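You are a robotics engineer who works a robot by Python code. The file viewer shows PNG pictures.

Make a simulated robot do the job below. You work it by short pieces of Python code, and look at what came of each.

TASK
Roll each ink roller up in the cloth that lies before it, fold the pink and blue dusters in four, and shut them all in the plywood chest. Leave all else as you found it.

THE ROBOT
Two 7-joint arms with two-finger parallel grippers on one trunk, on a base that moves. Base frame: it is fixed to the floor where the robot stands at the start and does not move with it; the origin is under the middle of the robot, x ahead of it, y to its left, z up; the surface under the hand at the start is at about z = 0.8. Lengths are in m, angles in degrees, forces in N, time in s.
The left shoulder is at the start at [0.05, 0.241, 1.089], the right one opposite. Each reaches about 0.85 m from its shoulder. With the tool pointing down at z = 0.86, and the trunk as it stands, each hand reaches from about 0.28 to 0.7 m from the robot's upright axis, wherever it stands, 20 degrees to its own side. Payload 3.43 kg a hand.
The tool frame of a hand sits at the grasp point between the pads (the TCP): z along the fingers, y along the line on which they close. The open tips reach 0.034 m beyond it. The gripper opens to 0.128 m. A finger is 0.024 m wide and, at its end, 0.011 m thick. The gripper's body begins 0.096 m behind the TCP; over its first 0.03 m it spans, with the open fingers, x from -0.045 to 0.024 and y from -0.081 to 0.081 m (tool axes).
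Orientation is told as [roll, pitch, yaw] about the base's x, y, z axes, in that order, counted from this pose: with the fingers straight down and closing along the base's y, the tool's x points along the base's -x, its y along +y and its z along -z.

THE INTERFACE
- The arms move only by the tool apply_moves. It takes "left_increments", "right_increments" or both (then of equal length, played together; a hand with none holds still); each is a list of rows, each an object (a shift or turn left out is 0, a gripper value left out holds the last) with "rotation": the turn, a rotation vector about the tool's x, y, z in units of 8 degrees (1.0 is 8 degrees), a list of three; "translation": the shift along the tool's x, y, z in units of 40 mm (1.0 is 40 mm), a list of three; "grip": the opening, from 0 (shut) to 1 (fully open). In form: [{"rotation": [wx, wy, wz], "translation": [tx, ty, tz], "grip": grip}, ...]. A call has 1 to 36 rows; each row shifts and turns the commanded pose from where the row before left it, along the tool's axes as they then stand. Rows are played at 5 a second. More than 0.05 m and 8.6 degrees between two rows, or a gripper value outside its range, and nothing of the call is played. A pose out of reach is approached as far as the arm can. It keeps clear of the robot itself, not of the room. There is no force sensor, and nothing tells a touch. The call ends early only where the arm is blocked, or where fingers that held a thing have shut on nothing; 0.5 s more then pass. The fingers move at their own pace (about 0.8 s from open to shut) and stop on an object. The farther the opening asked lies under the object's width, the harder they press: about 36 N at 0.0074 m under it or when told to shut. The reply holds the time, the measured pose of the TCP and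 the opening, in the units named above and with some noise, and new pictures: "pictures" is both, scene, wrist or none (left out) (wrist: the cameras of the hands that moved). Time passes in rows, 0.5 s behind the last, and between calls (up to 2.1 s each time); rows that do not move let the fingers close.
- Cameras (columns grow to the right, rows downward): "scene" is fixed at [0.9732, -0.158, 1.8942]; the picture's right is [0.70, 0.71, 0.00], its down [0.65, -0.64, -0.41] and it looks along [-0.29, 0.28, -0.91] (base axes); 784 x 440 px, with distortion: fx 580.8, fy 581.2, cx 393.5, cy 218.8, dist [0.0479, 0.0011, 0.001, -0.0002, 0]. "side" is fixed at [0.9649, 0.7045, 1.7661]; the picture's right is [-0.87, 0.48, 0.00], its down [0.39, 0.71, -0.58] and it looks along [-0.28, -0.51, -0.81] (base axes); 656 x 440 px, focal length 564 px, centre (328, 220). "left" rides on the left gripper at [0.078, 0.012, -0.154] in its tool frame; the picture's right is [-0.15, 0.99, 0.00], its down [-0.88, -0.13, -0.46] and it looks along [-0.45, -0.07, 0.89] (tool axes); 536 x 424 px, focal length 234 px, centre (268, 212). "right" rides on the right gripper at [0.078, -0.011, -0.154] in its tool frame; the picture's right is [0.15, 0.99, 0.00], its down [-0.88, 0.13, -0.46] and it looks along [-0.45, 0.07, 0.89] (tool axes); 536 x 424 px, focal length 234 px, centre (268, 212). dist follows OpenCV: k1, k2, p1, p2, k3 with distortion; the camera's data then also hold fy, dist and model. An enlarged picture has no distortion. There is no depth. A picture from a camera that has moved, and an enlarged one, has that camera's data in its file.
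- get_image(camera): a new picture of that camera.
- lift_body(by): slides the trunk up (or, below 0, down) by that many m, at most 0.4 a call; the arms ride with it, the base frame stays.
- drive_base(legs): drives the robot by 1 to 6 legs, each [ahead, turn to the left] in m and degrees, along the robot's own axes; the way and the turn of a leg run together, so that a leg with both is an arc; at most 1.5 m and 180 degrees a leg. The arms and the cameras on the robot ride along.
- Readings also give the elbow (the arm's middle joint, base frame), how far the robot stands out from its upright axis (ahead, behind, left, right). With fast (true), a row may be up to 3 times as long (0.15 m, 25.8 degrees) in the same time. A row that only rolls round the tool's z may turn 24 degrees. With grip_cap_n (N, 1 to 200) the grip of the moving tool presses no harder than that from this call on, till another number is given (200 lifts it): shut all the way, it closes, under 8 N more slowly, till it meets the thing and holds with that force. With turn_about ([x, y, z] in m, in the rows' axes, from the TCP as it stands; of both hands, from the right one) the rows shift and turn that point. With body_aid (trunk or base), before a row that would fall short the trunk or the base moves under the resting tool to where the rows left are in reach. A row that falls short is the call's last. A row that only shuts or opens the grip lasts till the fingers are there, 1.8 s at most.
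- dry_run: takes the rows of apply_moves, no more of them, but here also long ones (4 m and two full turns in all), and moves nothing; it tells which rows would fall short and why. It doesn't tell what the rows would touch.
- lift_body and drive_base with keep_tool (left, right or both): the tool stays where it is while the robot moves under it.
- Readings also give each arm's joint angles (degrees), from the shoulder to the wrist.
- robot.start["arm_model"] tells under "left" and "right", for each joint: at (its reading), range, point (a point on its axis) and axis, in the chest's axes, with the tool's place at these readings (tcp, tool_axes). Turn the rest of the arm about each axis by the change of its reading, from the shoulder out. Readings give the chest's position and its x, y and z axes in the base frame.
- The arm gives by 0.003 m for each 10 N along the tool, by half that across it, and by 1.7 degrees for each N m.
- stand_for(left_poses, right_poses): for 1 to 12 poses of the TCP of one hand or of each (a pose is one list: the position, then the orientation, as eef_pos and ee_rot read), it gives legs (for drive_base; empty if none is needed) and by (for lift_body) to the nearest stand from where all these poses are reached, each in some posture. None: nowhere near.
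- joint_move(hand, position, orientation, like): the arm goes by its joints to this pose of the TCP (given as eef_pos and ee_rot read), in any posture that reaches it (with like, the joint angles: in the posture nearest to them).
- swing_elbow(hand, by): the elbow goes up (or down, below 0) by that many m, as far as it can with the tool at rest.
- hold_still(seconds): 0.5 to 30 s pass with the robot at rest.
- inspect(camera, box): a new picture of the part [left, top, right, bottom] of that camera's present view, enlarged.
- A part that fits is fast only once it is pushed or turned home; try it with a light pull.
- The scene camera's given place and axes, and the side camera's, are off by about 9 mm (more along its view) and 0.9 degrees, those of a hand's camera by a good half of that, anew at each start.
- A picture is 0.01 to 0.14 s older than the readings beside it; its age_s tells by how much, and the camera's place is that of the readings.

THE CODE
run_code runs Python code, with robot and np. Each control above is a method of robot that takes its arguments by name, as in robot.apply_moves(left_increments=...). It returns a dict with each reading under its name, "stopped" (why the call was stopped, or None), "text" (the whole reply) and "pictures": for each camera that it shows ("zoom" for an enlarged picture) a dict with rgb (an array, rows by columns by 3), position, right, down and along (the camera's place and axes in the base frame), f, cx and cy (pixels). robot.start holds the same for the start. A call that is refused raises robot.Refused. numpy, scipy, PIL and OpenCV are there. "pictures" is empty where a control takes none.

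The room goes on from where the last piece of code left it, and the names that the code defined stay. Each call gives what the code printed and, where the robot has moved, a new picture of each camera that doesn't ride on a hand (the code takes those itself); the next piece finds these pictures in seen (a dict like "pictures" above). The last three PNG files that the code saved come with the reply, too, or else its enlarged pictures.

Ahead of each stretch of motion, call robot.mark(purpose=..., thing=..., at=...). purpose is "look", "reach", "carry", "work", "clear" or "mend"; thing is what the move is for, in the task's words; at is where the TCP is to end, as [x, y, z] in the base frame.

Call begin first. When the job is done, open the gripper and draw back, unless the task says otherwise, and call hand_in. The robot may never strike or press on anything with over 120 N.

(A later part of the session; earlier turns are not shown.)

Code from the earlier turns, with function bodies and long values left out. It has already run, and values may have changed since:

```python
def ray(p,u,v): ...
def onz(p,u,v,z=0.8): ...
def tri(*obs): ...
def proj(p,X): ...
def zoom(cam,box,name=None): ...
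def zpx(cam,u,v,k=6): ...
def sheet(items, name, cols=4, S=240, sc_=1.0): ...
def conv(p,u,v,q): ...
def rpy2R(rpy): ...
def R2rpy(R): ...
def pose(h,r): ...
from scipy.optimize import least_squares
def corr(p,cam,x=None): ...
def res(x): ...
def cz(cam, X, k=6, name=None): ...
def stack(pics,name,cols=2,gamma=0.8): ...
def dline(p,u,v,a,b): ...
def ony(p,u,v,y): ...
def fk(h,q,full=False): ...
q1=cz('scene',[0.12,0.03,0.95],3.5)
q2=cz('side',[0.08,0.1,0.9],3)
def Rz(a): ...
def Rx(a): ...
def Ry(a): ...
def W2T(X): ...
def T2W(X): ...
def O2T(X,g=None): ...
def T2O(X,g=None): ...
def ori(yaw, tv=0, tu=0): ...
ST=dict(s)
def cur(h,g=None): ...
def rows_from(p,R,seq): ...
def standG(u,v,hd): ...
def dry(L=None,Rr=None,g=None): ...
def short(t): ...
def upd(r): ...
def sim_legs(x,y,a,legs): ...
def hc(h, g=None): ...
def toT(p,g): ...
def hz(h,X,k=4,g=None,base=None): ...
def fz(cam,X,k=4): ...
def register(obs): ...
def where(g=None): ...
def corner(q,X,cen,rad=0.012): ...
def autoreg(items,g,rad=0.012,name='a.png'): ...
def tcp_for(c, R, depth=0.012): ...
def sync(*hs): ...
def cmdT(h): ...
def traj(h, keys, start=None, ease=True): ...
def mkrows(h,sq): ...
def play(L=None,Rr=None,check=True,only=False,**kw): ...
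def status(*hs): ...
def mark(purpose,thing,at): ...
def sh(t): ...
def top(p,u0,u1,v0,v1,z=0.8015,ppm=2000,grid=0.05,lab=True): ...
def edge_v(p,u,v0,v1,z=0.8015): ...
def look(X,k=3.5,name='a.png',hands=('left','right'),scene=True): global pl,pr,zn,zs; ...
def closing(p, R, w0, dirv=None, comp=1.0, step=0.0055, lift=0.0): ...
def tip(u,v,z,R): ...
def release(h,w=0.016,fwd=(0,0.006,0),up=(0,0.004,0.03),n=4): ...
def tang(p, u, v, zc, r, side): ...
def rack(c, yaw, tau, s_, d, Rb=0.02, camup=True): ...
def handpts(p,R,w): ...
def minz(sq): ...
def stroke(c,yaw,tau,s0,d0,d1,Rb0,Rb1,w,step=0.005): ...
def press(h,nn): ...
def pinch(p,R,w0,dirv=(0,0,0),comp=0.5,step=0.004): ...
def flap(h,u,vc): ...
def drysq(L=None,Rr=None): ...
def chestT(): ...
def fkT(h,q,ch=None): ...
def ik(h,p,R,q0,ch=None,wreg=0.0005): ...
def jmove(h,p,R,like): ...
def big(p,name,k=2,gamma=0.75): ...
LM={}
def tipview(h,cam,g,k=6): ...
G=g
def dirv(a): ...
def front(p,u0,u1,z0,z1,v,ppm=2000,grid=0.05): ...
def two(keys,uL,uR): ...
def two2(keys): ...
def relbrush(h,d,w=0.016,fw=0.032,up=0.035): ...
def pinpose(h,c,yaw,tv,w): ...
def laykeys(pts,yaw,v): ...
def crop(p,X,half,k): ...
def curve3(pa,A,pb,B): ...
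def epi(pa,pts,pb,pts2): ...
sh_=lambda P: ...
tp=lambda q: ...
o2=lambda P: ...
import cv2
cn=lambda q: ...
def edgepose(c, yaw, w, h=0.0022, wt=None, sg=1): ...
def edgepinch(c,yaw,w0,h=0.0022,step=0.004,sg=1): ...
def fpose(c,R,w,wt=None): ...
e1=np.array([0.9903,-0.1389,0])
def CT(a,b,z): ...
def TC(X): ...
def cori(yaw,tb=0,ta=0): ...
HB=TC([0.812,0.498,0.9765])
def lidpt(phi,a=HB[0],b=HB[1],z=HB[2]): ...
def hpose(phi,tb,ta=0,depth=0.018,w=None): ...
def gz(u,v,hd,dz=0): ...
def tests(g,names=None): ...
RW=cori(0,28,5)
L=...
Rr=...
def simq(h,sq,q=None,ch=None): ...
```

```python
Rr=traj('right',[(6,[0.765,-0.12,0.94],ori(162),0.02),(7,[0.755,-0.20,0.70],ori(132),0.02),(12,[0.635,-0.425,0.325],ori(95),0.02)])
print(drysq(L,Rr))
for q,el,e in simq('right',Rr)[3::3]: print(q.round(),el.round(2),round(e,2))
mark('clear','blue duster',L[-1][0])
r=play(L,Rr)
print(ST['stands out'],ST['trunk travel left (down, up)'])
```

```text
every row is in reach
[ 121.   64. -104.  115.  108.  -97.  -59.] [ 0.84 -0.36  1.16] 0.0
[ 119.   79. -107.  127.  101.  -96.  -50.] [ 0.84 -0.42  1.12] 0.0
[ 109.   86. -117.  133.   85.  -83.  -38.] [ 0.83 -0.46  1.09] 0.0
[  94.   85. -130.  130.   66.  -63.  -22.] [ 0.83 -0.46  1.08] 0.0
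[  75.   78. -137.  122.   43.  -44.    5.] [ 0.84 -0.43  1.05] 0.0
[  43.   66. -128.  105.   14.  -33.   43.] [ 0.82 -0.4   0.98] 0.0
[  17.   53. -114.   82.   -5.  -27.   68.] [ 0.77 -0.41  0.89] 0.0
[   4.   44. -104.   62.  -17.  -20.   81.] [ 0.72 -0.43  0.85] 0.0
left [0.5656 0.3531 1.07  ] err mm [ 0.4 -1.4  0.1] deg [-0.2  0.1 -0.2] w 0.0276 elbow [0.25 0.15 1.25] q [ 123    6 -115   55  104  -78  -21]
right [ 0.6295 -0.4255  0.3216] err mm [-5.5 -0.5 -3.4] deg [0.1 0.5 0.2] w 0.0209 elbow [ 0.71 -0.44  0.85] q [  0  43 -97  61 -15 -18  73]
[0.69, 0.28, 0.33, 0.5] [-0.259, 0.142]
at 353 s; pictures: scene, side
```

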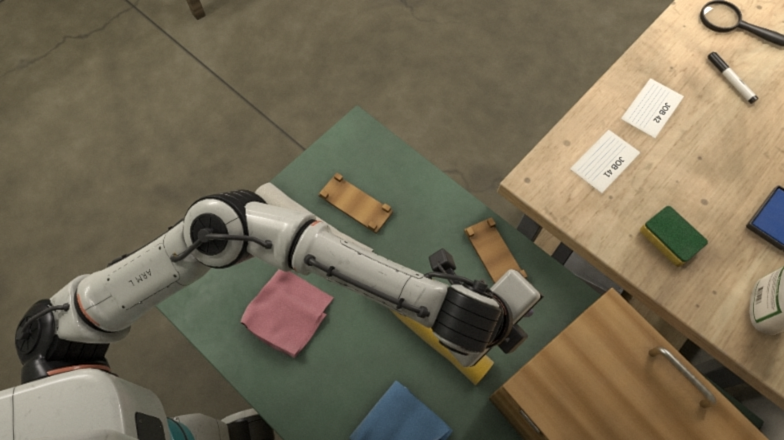

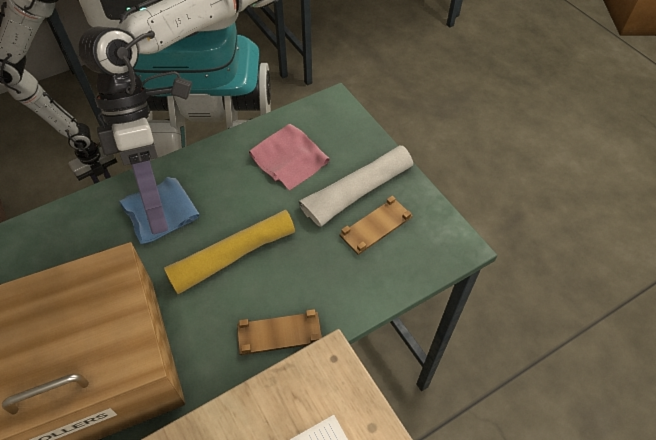

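```python
legs=[[-0.07,-59],[0.185,0],[0.08,45]];print(where(),sim_legs(*where(),legs))
mark('reach','plywood chest',cur('left')[0])
r=upd(robot.lift_body(by=0.06,keep_tool='left'));print(r['text'][:600])
r=upd(robot.drive_base(legs=legs,keep_tool='left'));print(r['text'][:1500])
sync();status();print(where())
raw=corr(robot.get_image(camera='left')['pictures']['left'],'left')
stack([raw,hc('right')],'a.png',2)
```

```text
[ 0.3085 -0.2527 59.009 ] (np.float64(0.5072449173441103), np.float64(-0.25575822133919424), np.float64(45.00904579700597))
clock: 354.5
left_eef_pos: [0.9121, 0.1131, 1.0694]
left_ee_rot: [27.8, -4.8, -4.5]
left_width: 0.0276
left_joint angles: [119.9, 7.5, -119.1, 62.6, 102.2, -70.8, -15.4]
left_elbow: [0.605, -0.101, 1.294]
right_eef_pos: [1.0256, -0.6593, 0.3816]
right_ee_rot: [0.4, -0.1, 98.9]
right_width: 0.0209
right_joint angles: [0.4, 42.9, -97.6, 61.0, -14.8, -18.5, 73.7]
right_elbow: [1.107, -0.664, 0.908]
trunk travel left (down, up): [-0.319, 0.082]
robot x, y, heading: [0.694, -0.5086, 62.7]
stands out: [0.69, 0.28, 0.34, 0.5]
chest position: [0.6942, -0.5092, 1.1481]
chest axes: [[0.4535, 0.8913, 0.0
clock: 362.1
left_eef_pos: [0.9336, 0.1029, 1.0704]
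left_ee_rot: [28.2, -5.0, -6.3]
left_width: 0.0276
left_joint angles: [161.9, 83.4, -142.9, 103.5, 72.2, -100.4, -5.4]
left_elbow: [0.617, 0.007, 1.188]
right_eef_pos: [0.738, -0.8981, 0.382]
right_ee_rot: [0.4, 0.0, 47.5]
right_width: 0.0209
right_joint angles: [0.0, 43.2, -97.0, 61.4, -14.5, -18.7, 73.0]
right_elbow: [0.784, -0.965, 0.908]
trunk travel left (down, up): [-0.319, 0.082]
robot x, y, heading: [0.6474, -0.5442, 11.6]
stands out: [0.43, 0.28, 0.62, 0.5]
chest position: [0.6491, -0.5452, 1.1476]
chest axes: [[0.9794, 0.202, -0.0001], [-0.202, 0.9794, 0.0001], [0.0001, -0.0001, 1.0]]
cut short: leg 1
left [0.587  0.3422 1.0704] err mm [0. 0. 0.] deg [0. 0. 0.] w 0.0276 elbow [0.26 0.27 1.19] q [ 162   83 -143  104   72 -100   -5]
right [ 0.3273 -0.6442  0.382 ] err mm [0. 0. 0.] deg [0. 0. 0.] w 0.0209 elbow [ 0.37 -0.71  0.91] q [  0  43 -97  61 -14 -19  73]
[ 0.2597 -0.2852  7.909 ]
at 362 s; pictures: scene, side, a.png
```

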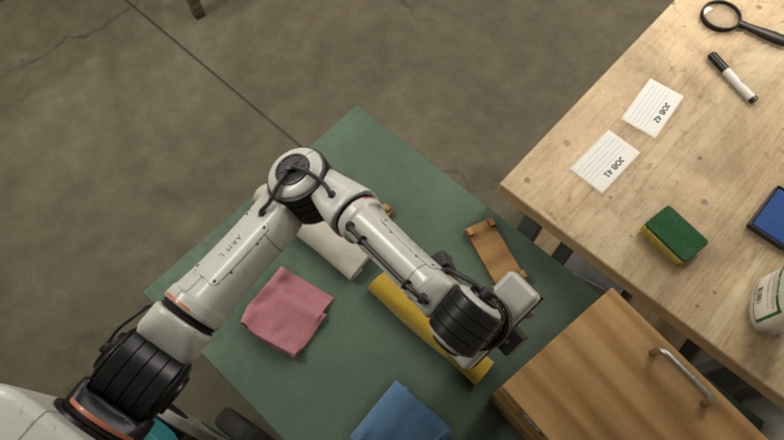

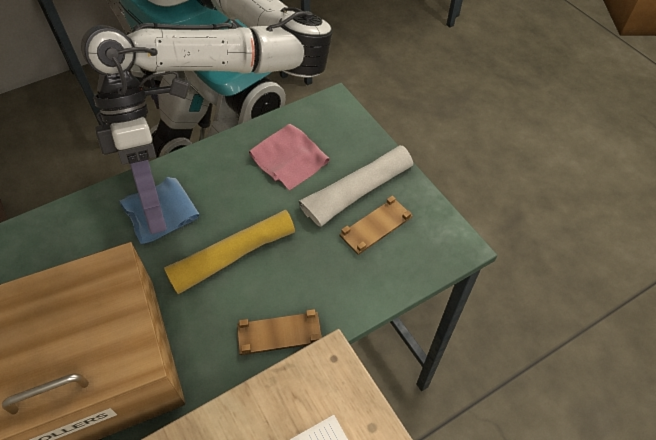

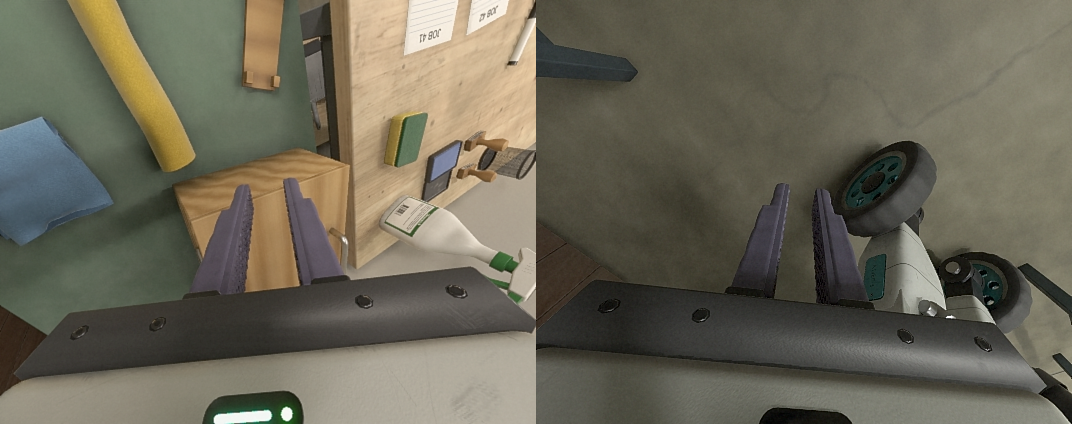

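```python
LM['NL']=np.array([0.6185,0.2998,0.9405]);LM['FL']=np.array([0.6544,0.5558,0.9406]);LM['NLf']=np.array([0.6186,0.3005,0.80]);LM['FLf']=np.array([0.6543,0.5548,0.80])
def movepic(p,x):
    Q=Rz(x[0]);q=dict(p);q['position']=Q@np.array(p['position'])+[x[1],x[2],0]
    for k in('right','down','along'): q[k]=Q@np.array(p[k])
    return q
def register2(obs,apply=True):
    def f(x):
        o=[]
        for p,u,v,X in obs:
            a,d=ray(movepic(p,x),u,v);e=(np.array(X)-a);o+=list((e-d*(e@d))*1000)
        return np.array(o)
    so=least_squares(f,[0,0,0],x_scale=[1,.01,.01]);x=so.x
    print('resid mm',np.linalg.norm(so.fun.reshape(-1,3),axis=1).round(1),'turn',round(x[0],2))
    g=dict(a=G['a']+x[0],t=Rz(x[0])@G['t']+[x[1],x[2],0]);print('base',where(),'->',where(g))
    if apply: G.update(g)
    return g
def lmview(h,names,k=4):
    P=[hz(h,LM[n],k) for n in names];Q=[]
    for n,p in zip(names,P):
        im=p['rgb'].copy();c=proj(p,LM[n])[0];cv2.circle(im,(int(c[0]),int(c[1])),2,(255,0,0),-1);q=dict(p);q['rgb']=im;Q.append(q)
    stack(Q,'a.png',3,0.8);return P
P=lmview('left',['NL','FL','bC'],3)
```

```text
at 362 s; pictures: a.png
```

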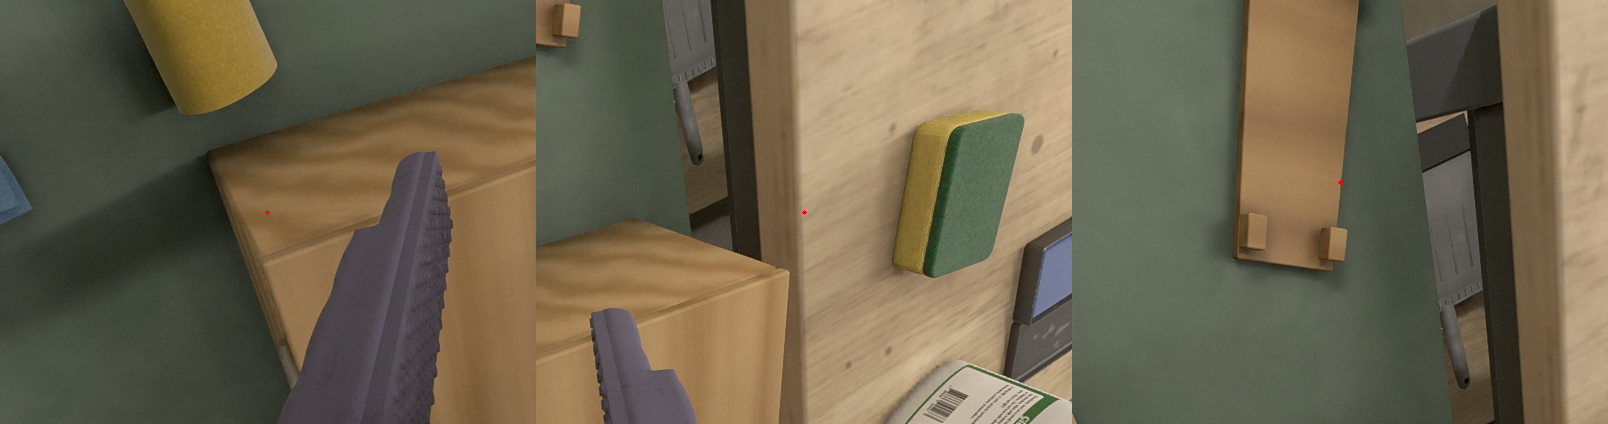

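```python
register2([(P[0],265,265,LM['NL']),(P[0],209,152,LM['NLf']),(P[1],788-536,270,LM['FL']),(P[1],635-536,219,LM['FLf']),(P[2],1336-1072,244,LM['bC']),(P[2],1257-1072,231,LM['bD'])])
status('left')
x,y,a=where()
def f(z):
    X=sim_legs(x,y,a,[(z[0],z[1]),(0.05,45-a-z[1])]);return [(X[0]-0.507)*100,(X[1]+0.257)*100]
so=least_squares(f,[0.2,-5]);print(so.x,so.fun)
```

```text
resid mm [1.  0.9 0.7 0.8 1.2 0.1] turn 1.62
base [ 0.2597 -0.2852  7.909 ] -> [ 0.2558 -0.2837  9.5309]
left [0.5652 0.3526 1.0704] err mm [0. 0. 0.] deg [0. 0. 0.] w 0.0276 elbow [0.25 0.27 1.19] q [ 162   83 -143  104   72 -100   -5]
[  0.2065 -13.6272] [-0. -0.]
at 362 s; pictures: none, as the robot has not moved
```

```python
mark('reach','plywood chest',[0.89,0.32,1.07])
r=upd(robot.drive_base(legs=[[0.235,-9]]));print([k for k in r if 'short' in k],where());sync();status('left')
if not any('short' in k for k in r) and not r.get('stopped'):
    r=upd(robot.drive_base(legs=[[0.012,44.5]],keep_tool='left'));print([(k,r[k]) for k in r if 'short' in k],where());sync();status()
stack([hc('left'),hc('right')],'b.png',2)
```

```text
[] [ 0.4955 -0.2634  0.3309]
left [0.9044 0.315  1.0702] err mm [0. 0. 0.] deg [0. 0. 0.] w 0.0276 elbow [0.57 0.28 1.19] q [ 162   83 -143  104   72 -100   -5]
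[] [ 0.5054 -0.2569 44.9309]
left [0.8991 0.3178 1.0701] err mm [0. 0. 0.] deg [0. 0. 0.] w 0.0276 elbow [0.55 0.16 1.27] q [ 116    8 -118   53  101  -73  -19]
right [ 0.7758 -0.5044  0.3823] err mm [0. 0. 0.] deg [0. 0. 0.] w 0.0209 elbow [ 0.85 -0.54  0.91] q [  0  43 -96  62 -14 -19  72]
at 371 s; pictures: scene, side, b.png
```

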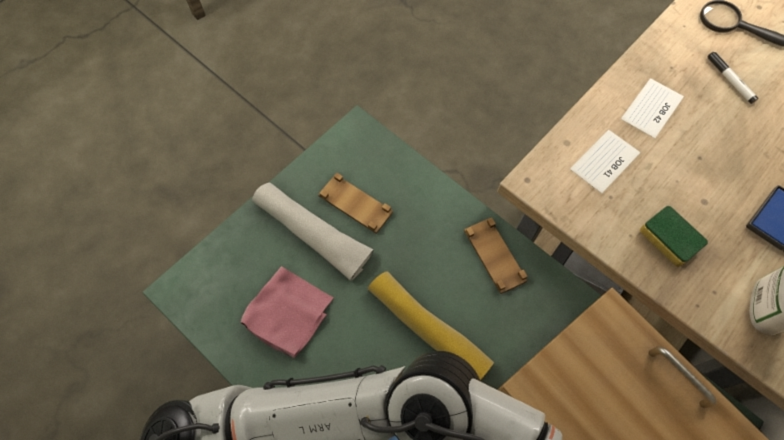

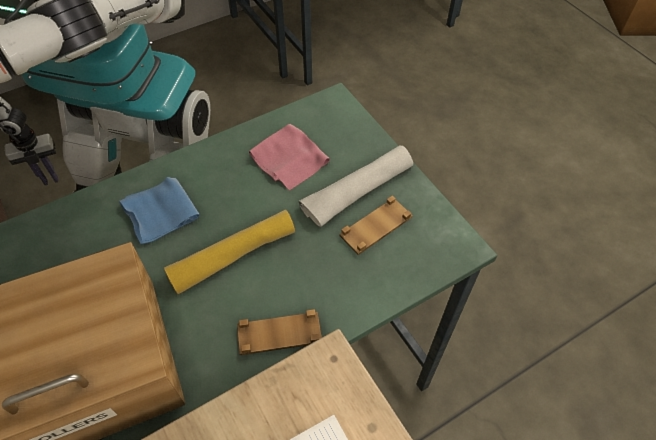

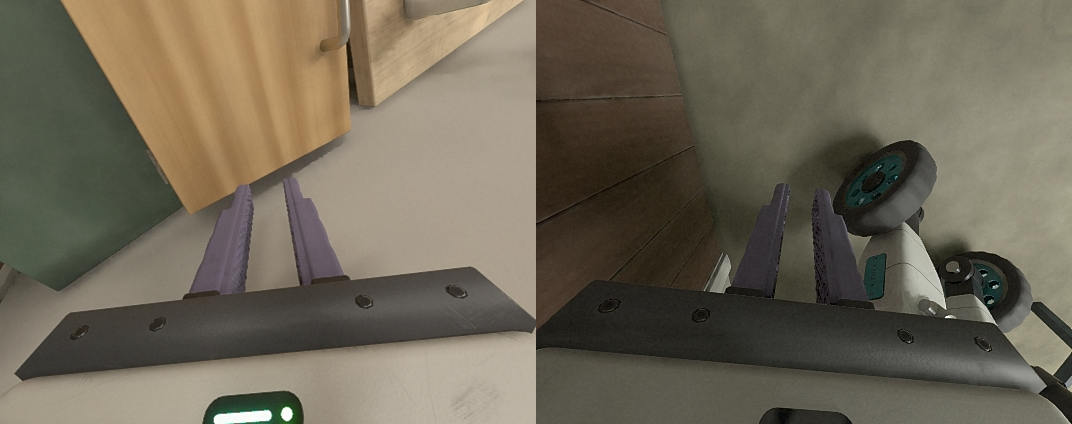

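```python
LM['NR']=CT(0.3295,0,0.9405);LM['FR']=CT(0.3295,0.2585,0.9405);LM['hR']=np.array([0.8612,0.4912,0.9412]);print(LM['tabR'])
P=lmview('left',['NR','FR','hR','tabR'],4)
```

```text
[0.9998 0.0061 0.8   ]
at 371 s; pictures: a.png
```

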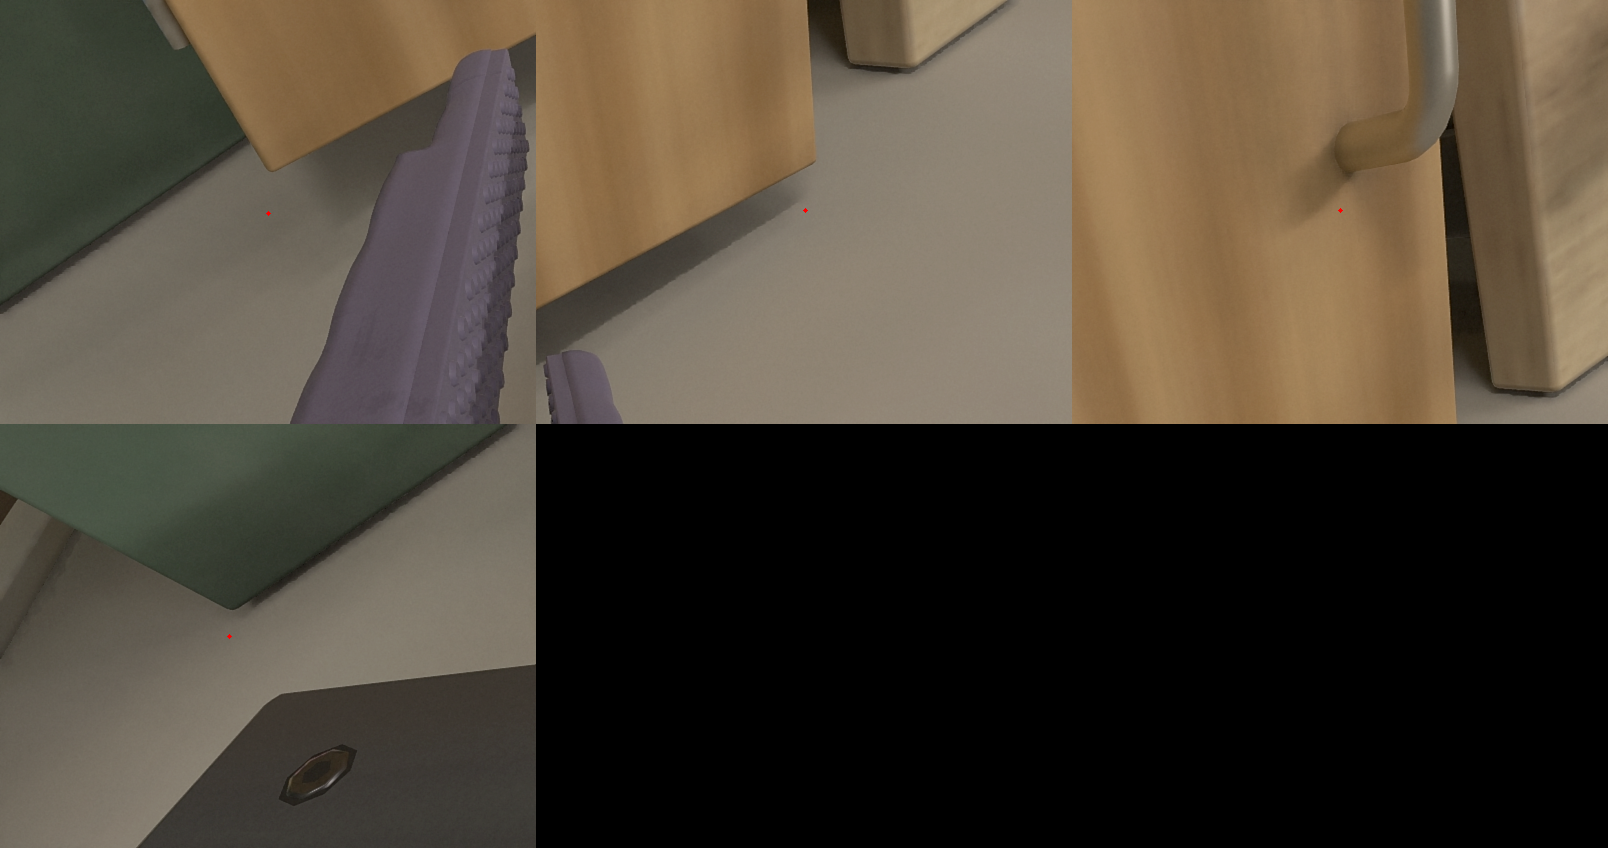

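```python
register2([(P[0],272,172,LM['NR']),(P[1],815-536,161,LM['FR']),(P[2],1348-1072,149,LM['hR']),(P[3],233,610-424,LM['tabR'])])
status('left')
pg,RH,_=hpose(0,42,8)
pre=pg-RH[:,2]*0.05
L=traj('left',[(8,pre,RH,0.03)])
print(minz(L))
full=L+[(pg,RH,0.03)]+[hpose(p,42+33*p/100,8) for p in range(5,121,5)]
print(drysq(full,None))
mark('reach','plywood chest',pre)
r=play(L,None)
Hb=lidpt(0)
q1,im1,_=tipview('left','side',G,5);q2,im2,_=tipview('left','scene',G,5)
q1=dict(q1);q1['rgb']=np.array(im1);q2=dict(q2);q2['rgb']=np.array(im2)
stack([q1,q2,hz('left',Hb,2)],'a.png',2)
```

```text
resid mm [0.3 1.1 1.1 0.7] turn -0.7
base [ 0.5054 -0.2569 44.9309] -> [ 0.5105 -0.2602 44.2337]
left [0.9111 0.3097 1.0701] err mm [0. 0. 0.] deg [0. 0. 0.] w 0.0276 elbow [0.56 0.16 1.27] q [ 116    8 -118   53  101  -73  -19]
[1.024 1.018 1.011 1.004 0.996 0.99  0.984 0.981]
every row is in reach
left [0.7967 0.4562 1.0253] err mm [-0.1  0.2  0.2] deg [-0.3  0.   0.2] w 0.0305 elbow [0.46 0.23 1.25] q [ 114   31 -123   72   75  -60   -8]
Traceback (most recent call last):
  File "code149", line 12, in <module>
    q1,im1,_=tipview('left','side',G,5);q2,im2,_=tipview('left','scene',G,5)
             ~~~~~~~^^^^^^^^^^^^^^^^^^^
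  File "code68", line 6, in tipview
    p,R=cur(h,g);w=ST[h+'_width'];q=fz(cam,p+R@[0,0,0.02],k)
                                    ~~^^^^^^^^^^^^^^^^^^^^^^
  File "code18", line 9, in fz
    return toT(cz(cam,T2W(X),k),G0)
               ~~^^^^^^^^^^^^^^
  File "code10", line 4, in cz
    uv=proj(corr(P[cam],cam),X)[0];q=corr(zpx(cam,*uv,k=k),cam)
                 ~^^^^^
TypeError: list indices must be integers or slices, not str
at 373 s; pictures: scene, side
```

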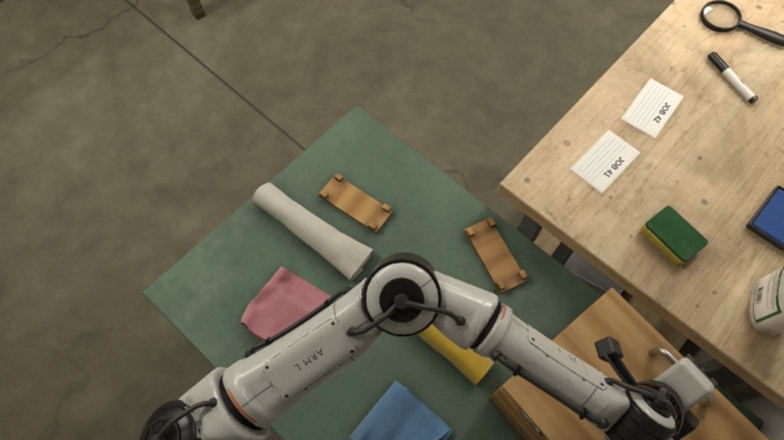

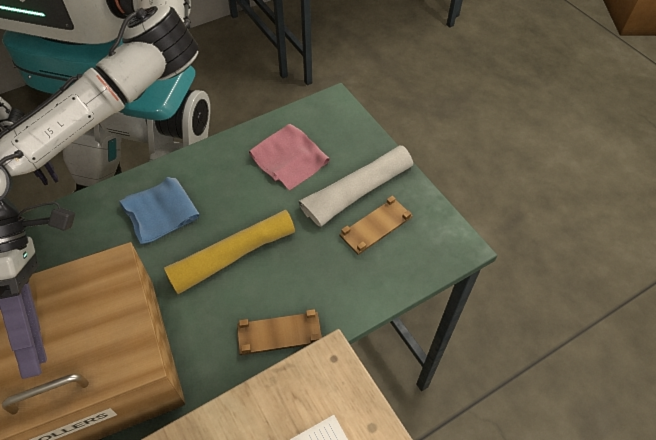

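```python
P=dict(robot.start['pictures']);print(P.keys())
if 'side' not in P: P['side']=seen['side']
Hb=lidpt(0)
q1,im1,_=tipview('left','side',G,5)
q1=dict(q1);q1['rgb']=np.array(im1)
zl=hz('left',Hb,2.5);im=zl['rgb'].copy()
for da in (-0.03,0,0.03):
    c=proj(zl,Hb+da*e1)[0];cv2.circle(im,(int(c[0]),int(c[1])),2,(255,0,0),-1)
zl['rgb']=im
stack([q1,zl],'a.png',2)
```

```text
dict_keys(['scene', 'right', 'left', 'side'])
at 373 s; pictures: a.png
```

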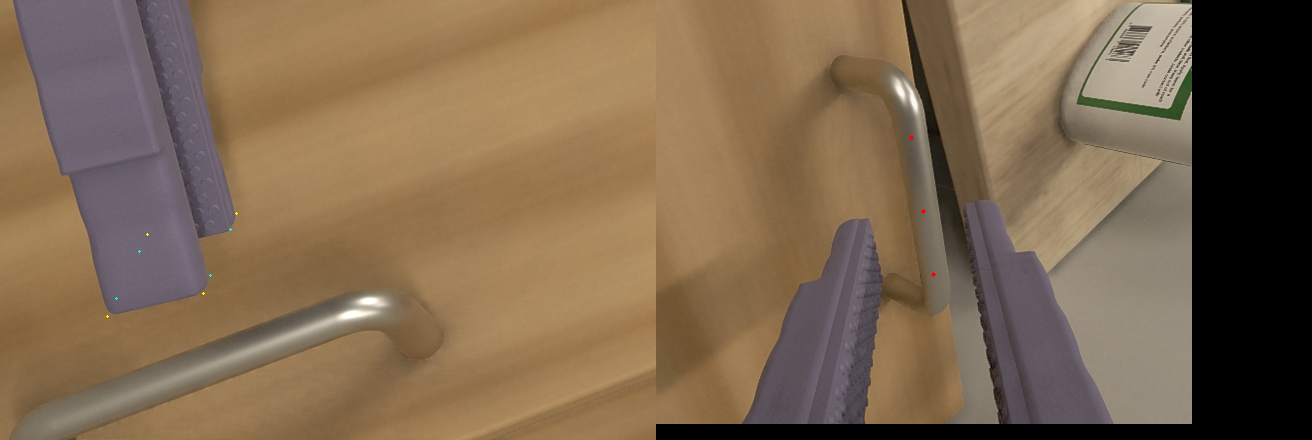

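```python
L=traj('left',[(5,pg,RH,0.024)])+[(pg,RH,0)]
print(minz(L))
mark('reach','plywood chest',pg)
r=play(L,None,grip_cap_n=14)
def lidarc(p0,p1,n,w=None):
    s=np.linspace(0,1,n+1)[1:];s=0.6*(3*s**2-2*s**3)+0.4*s
    return [hpose(p,42+33*p/100,8,w=w) for p in p0+(p1-p0)*s]
if ST['left_width']>0.006:
    L=lidarc(0,30,7,0);mark('work','plywood chest',L[-1][0]);r=play(L,None)
stack([fz('side',[0.72,0.48,0.95],2.2),fz('scene',[0.72,0.48,0.95],2.5),hc('left')],'a.png',2)
```

```text
[0.976 0.968 0.959 0.951 0.947 0.955]
left [0.8079 0.488  0.9884] err mm [-0.4  0.2  0.1] deg [-0.1 -0.5  0.1] w 0.012 elbow [0.48 0.23 1.22] q [ 107   29 -122   62   74  -55  -11]
left [0.8009 0.4353 1.0942] err mm [0.  0.8 1.5] deg [ 0.2 -0.3  0.2] w 0.0118 elbow [0.45 0.22 1.28] q [ 122   31 -124   82   66  -66    1]
at 378 s; pictures: scene, side, a.png
```

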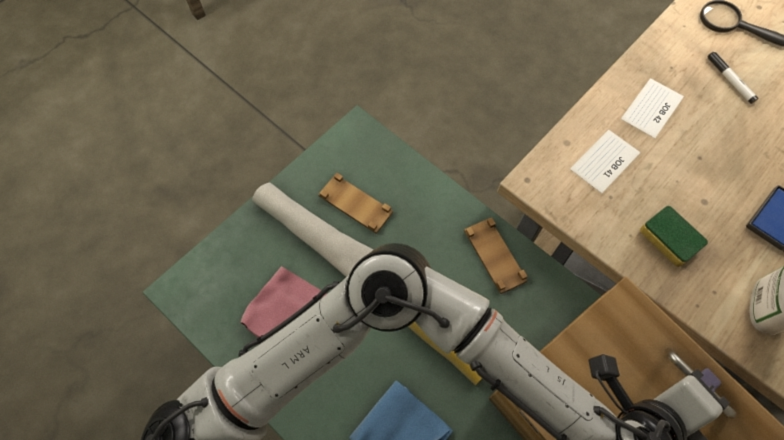

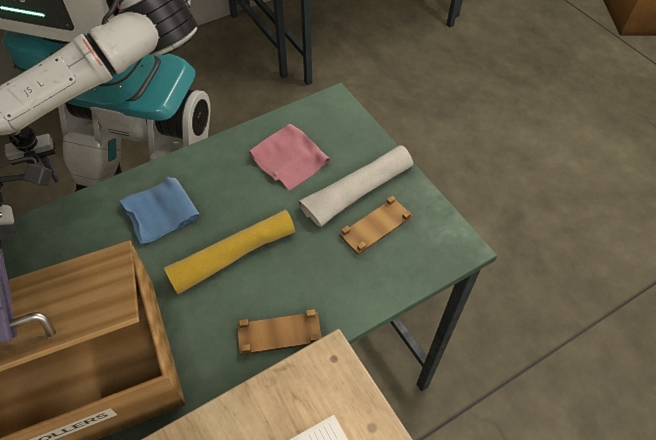

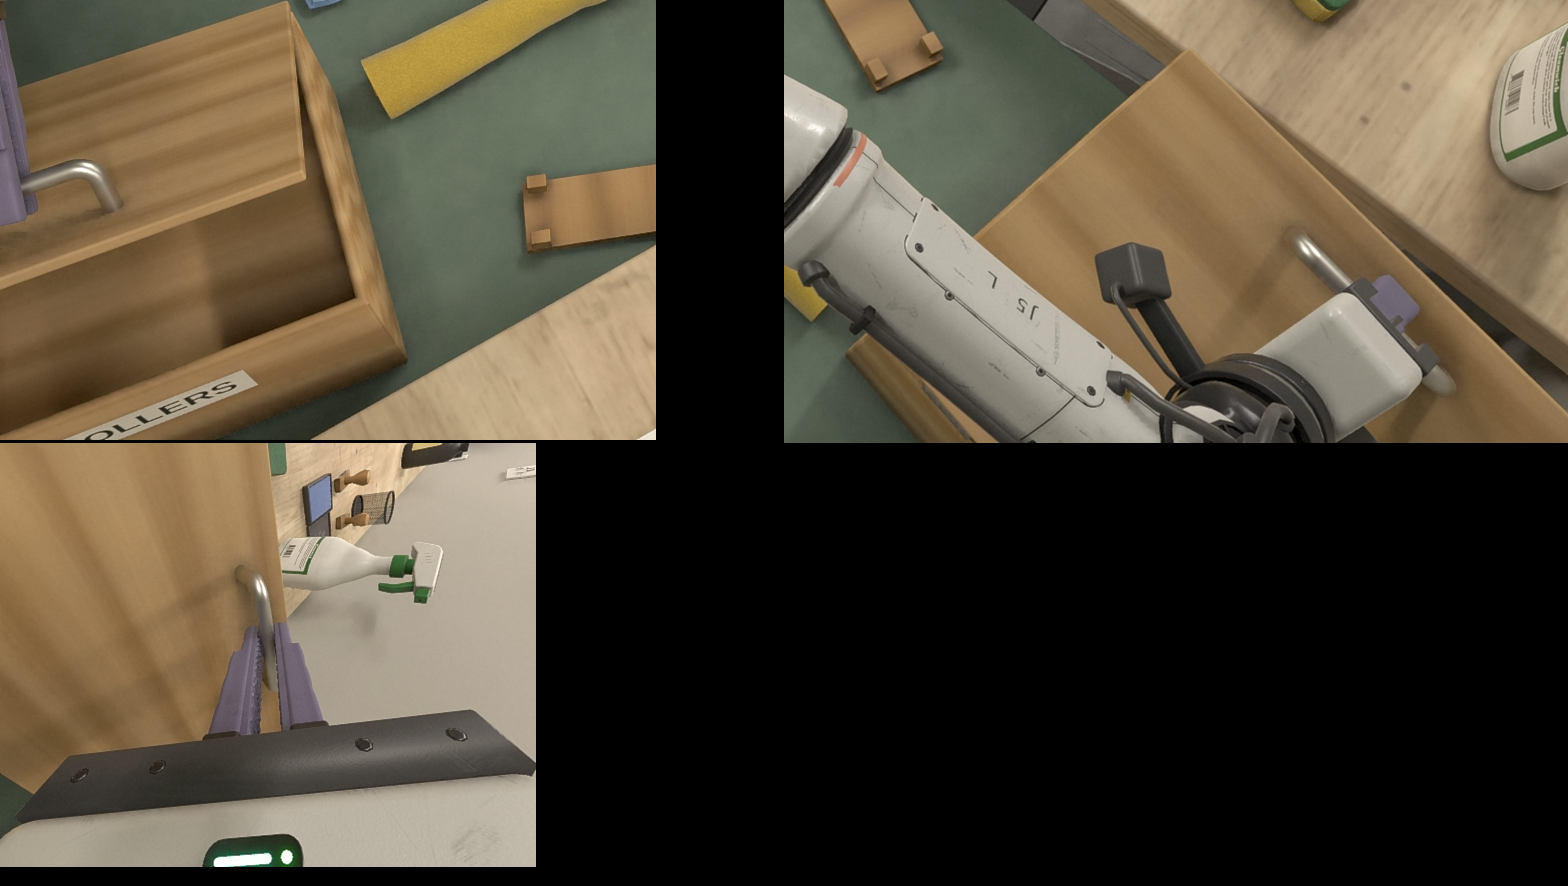

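```python
def dots(p,Xs,col=(255,0,0)):
    im=p['rgb'].copy()
    for X in Xs:
        c=proj(p,X)[0];cv2.circle(im,(int(round(c[0])),int(round(c[1]))),1,col,-1)
    q=dict(p);q['rgb']=im;return q
def chk(phi):
    a=dots(fz('side',LM['FLf'],6),[LM['FLf'],CT(0,0.2585,0.9325)]);b=dots(fz('scene',LM['NLf'],6),[LM['NLf']])
    p,R=cur('left');c=dots(hz('left',p+R@[0,0,0.016],4),[p+R@[x,0,0.016] for x in(0.012,0.03)]+[lidpt(phi,HB[0]-0.049,HB[1],0.9405)])
    d=dots(fz('side',lidpt(phi,0.03,0.22,0.9405),4),[lidpt(phi,0,0.2585,0.9405),lidpt(phi,0,0.2585,0.9325)])
    stack([a,b,c,d],'a.png',2)
chk(30)
```

```text
at 378 s; pictures: a.png
```

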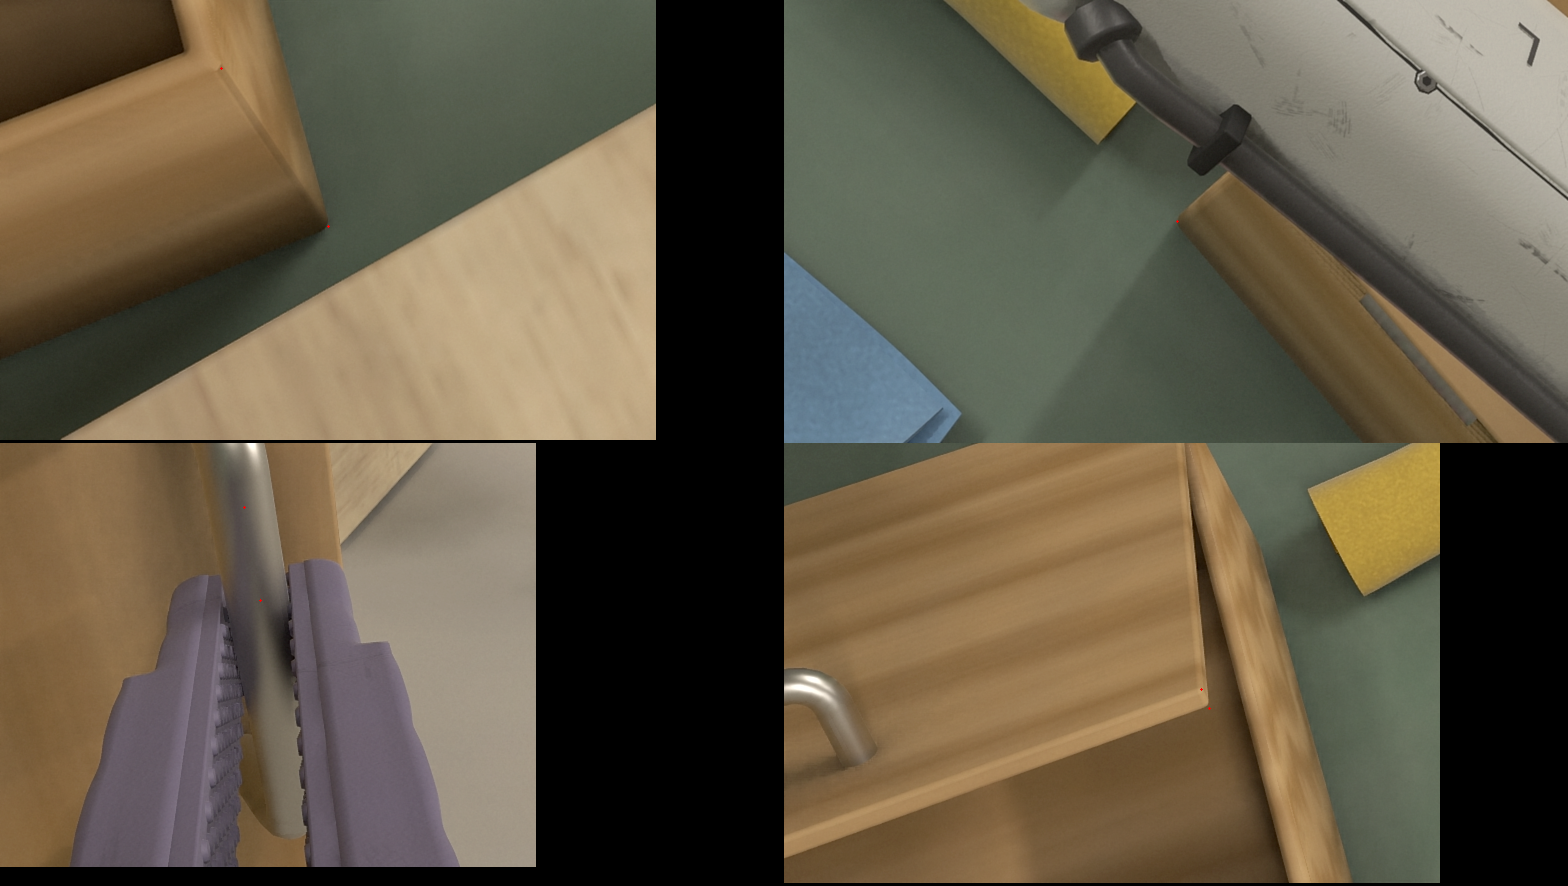

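```python
L=lidarc(30,94,13,0);mark('work','plywood chest',L[-1][0]);r=play(L,None)
chk(94)
```

```text
left [0.7685 0.1991 1.1654] err mm [ 0.3 -3.   6.9] deg [ 1.1 -0.2 -0.2] w 0.0118 elbow [0.49 0.14 1.37] q [ 138   15 -119  120   64 -100   38]
at 381 s; pictures: scene, side, a.png
```

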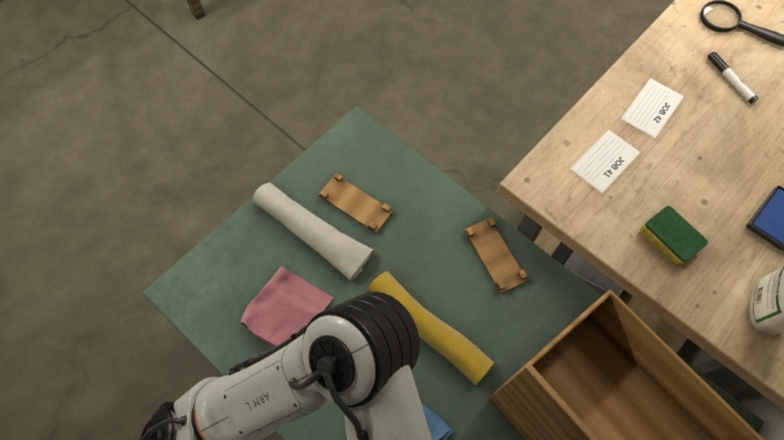

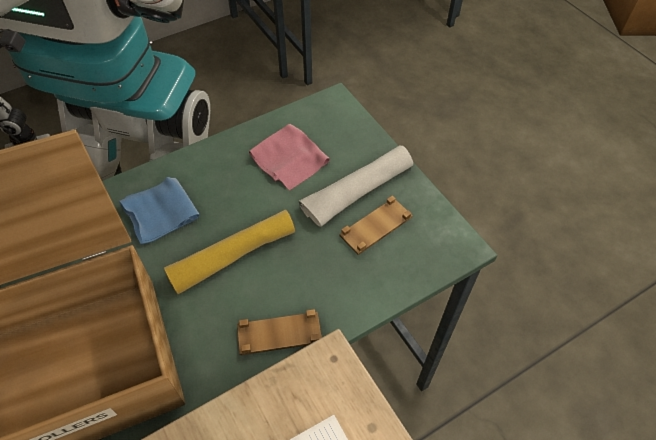

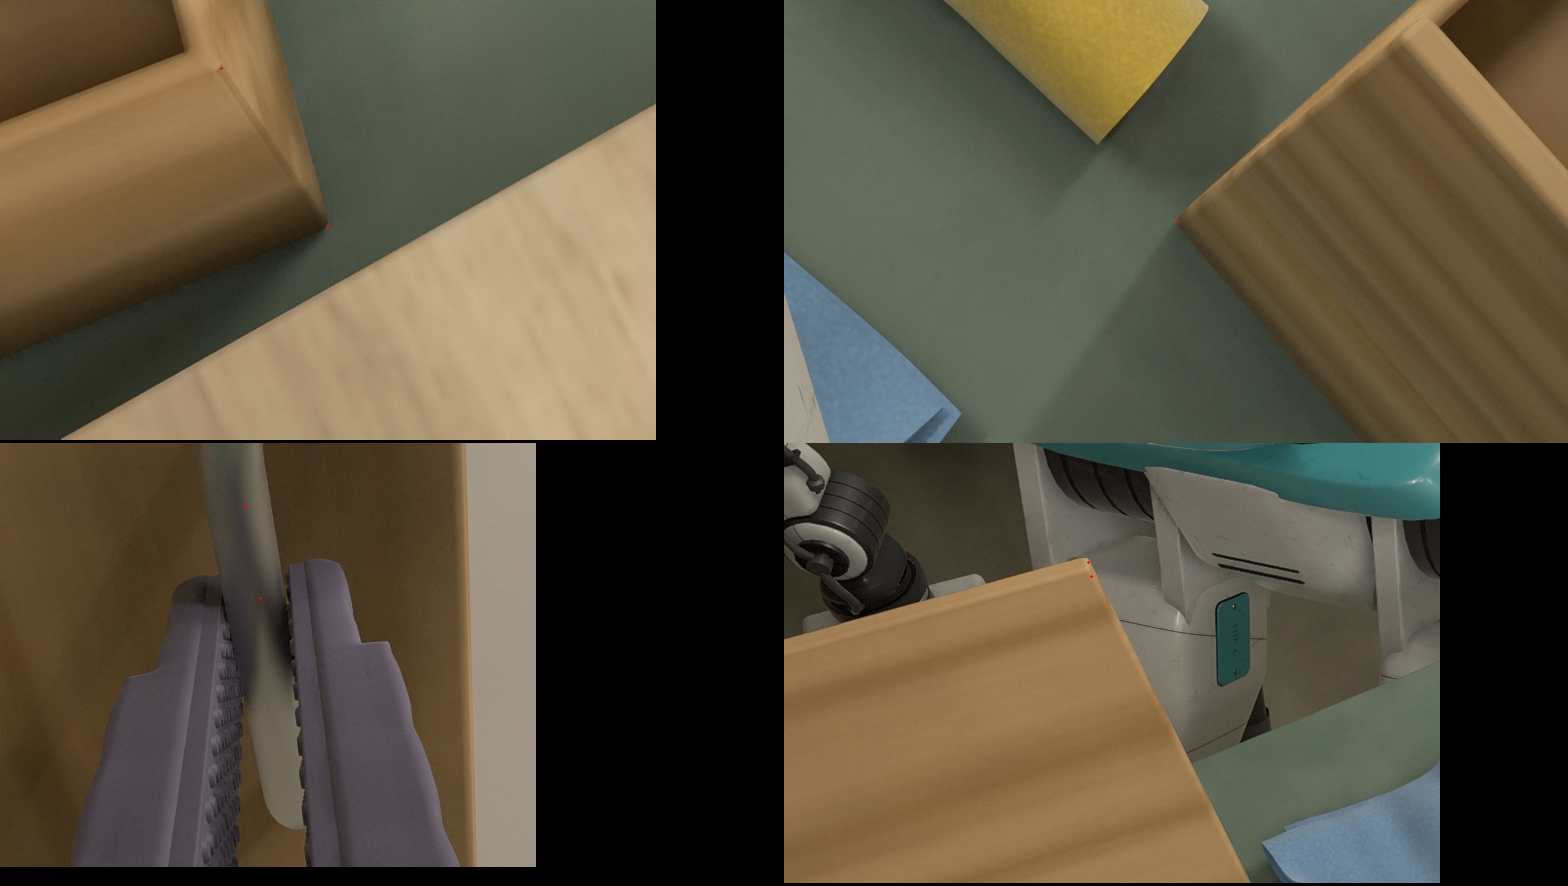

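```python
Xc=lidpt(94,0,0.2585,0.9365)
a=dots(fz('side',Xc,6),[lidpt(94,0,0.2585,0.9405),lidpt(94,0,0.2585,0.9325)]);b=dots(fz('scene',Xc,6),[lidpt(94,0,0.2585,0.9405),lidpt(94,0,0.2585,0.9325)])
c=dots(fz('side',CT(0.04,0,0.935),6),[lidpt(94,0,0,0.9325),CT(0,0,0.9325),CT(0.045,-0.0015,0.9328)])
stack([a,b,c,hc('left')],'a.png',2)
status('left')
```

```text
left [0.7685 0.1991 1.1654] err mm [ 0.3 -3.   6.9] deg [ 1.1 -0.2 -0.2] w 0.0118 elbow [0.49 0.14 1.37] q [ 138   15 -119  120   64 -100   38]
at 381 s; pictures: a.png
```

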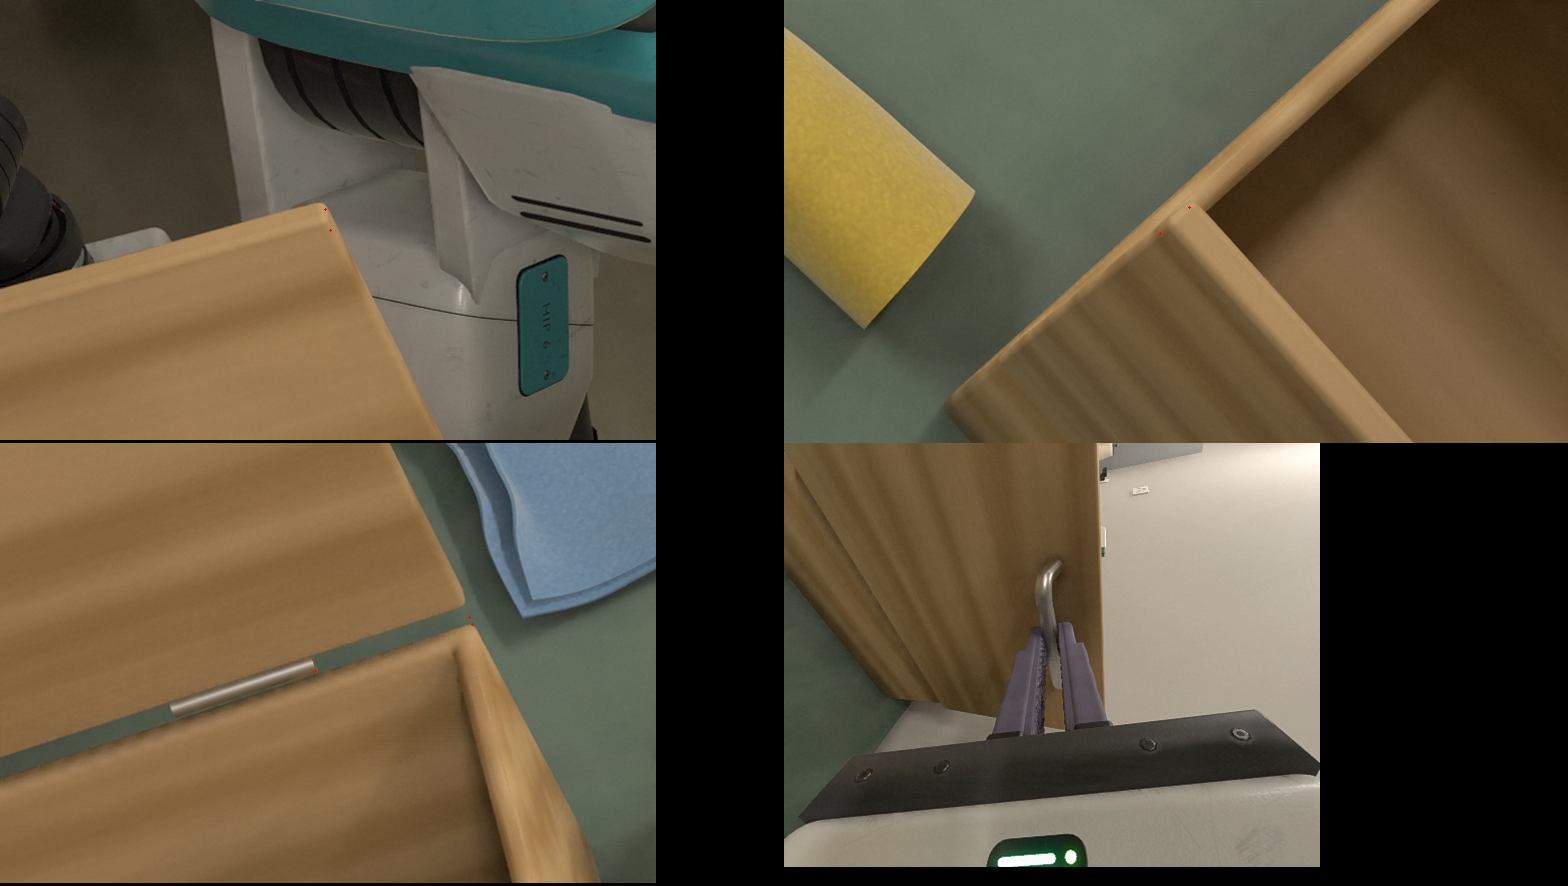

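```python
HG=np.array([-0.0052,0.9335])
L=lidarc(94,102,4,0);mark('work','plywood chest',L[-1][0]);r=play(L,None,grip_cap_n=3)
chk(102)
```

```text
left [0.764  0.1678 1.1554] err mm [ 0.5 -0.5  3.6] deg [ 0.7 -0.1 -0.3] w 0.0118 elbow [0.51 0.1  1.38] q [ 141    8 -120  123   68 -102   45]
at 382 s; pictures: scene, side, a.png
```

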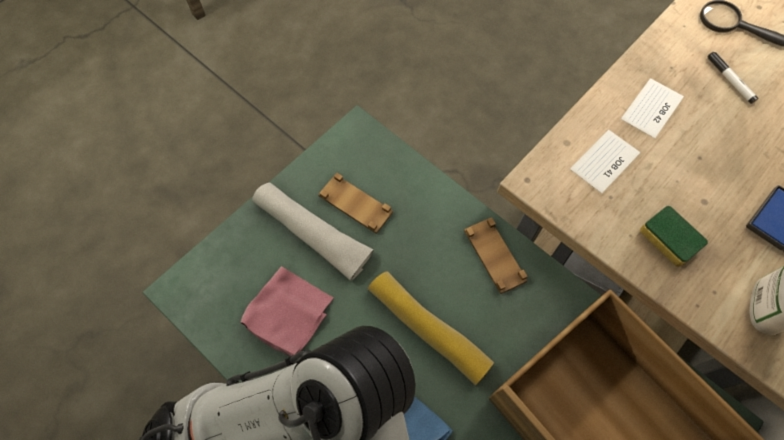

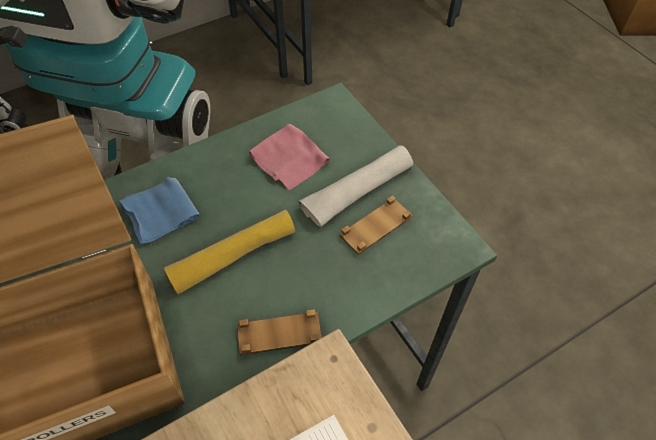

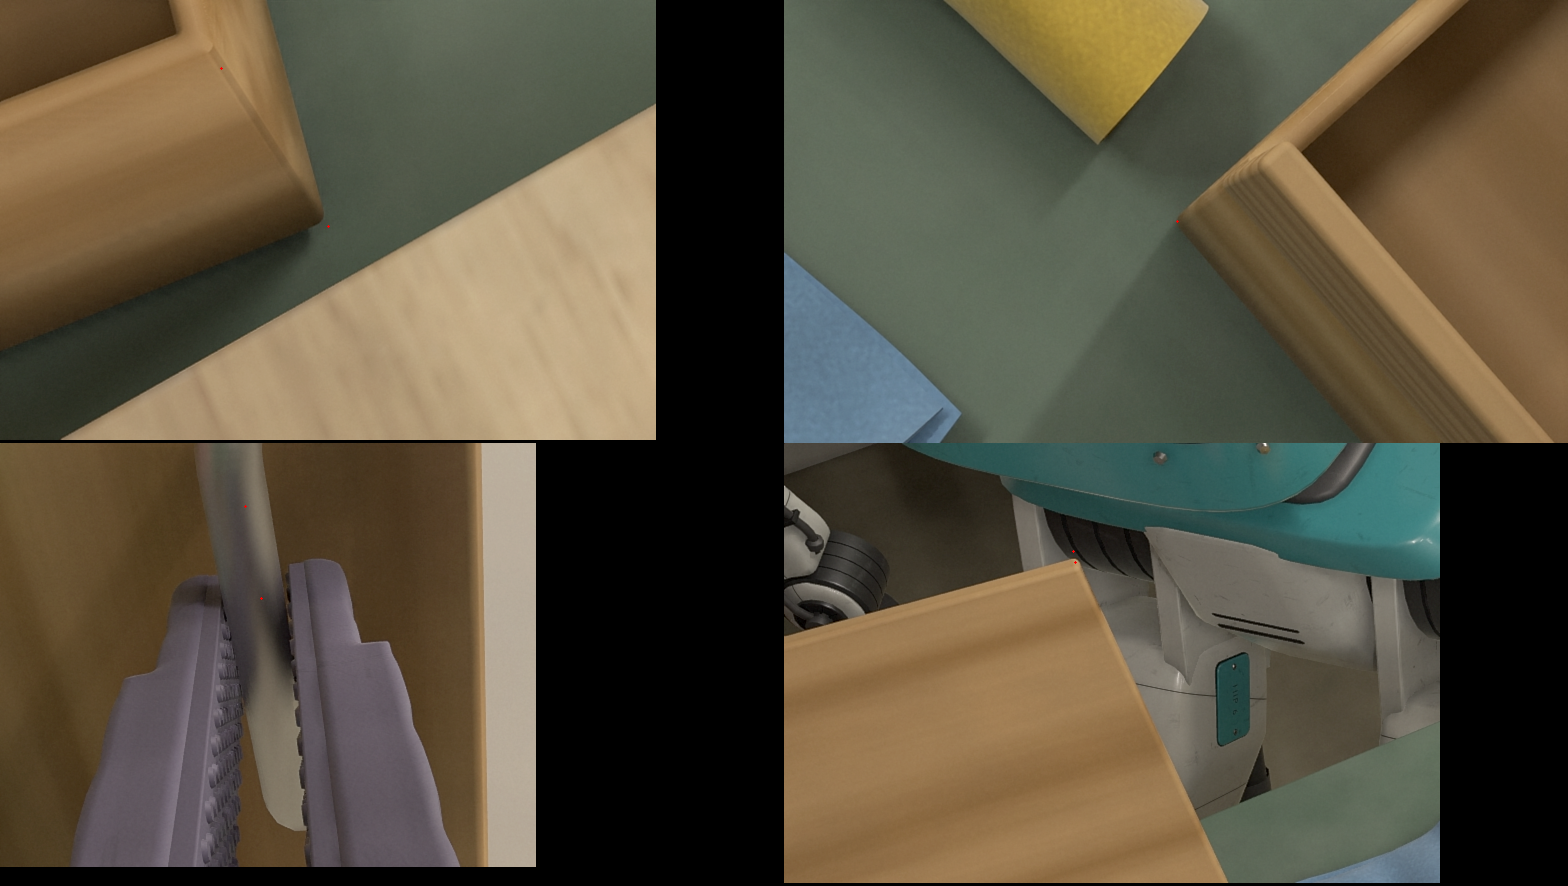

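```python
HG=np.array([-0.006,0.9338])
L=lidarc(102,99.6,3,0);L+=[(L[-1][0],L[-1][1],w) for w in (0,0.018,0.026)]
mark('work','plywood chest',L[-1][0]);r=play(L,None)
chk(99.6)
```

```text
left [0.7644 0.1771 1.1562] err mm [-0.3  0.4 -0.6] deg [ 0.1  0.2 -0.2] w 0.0259 elbow [0.5  0.11 1.38] q [ 141   10 -120  122   68 -100   43]
at 384 s; pictures: scene, side, a.png
```

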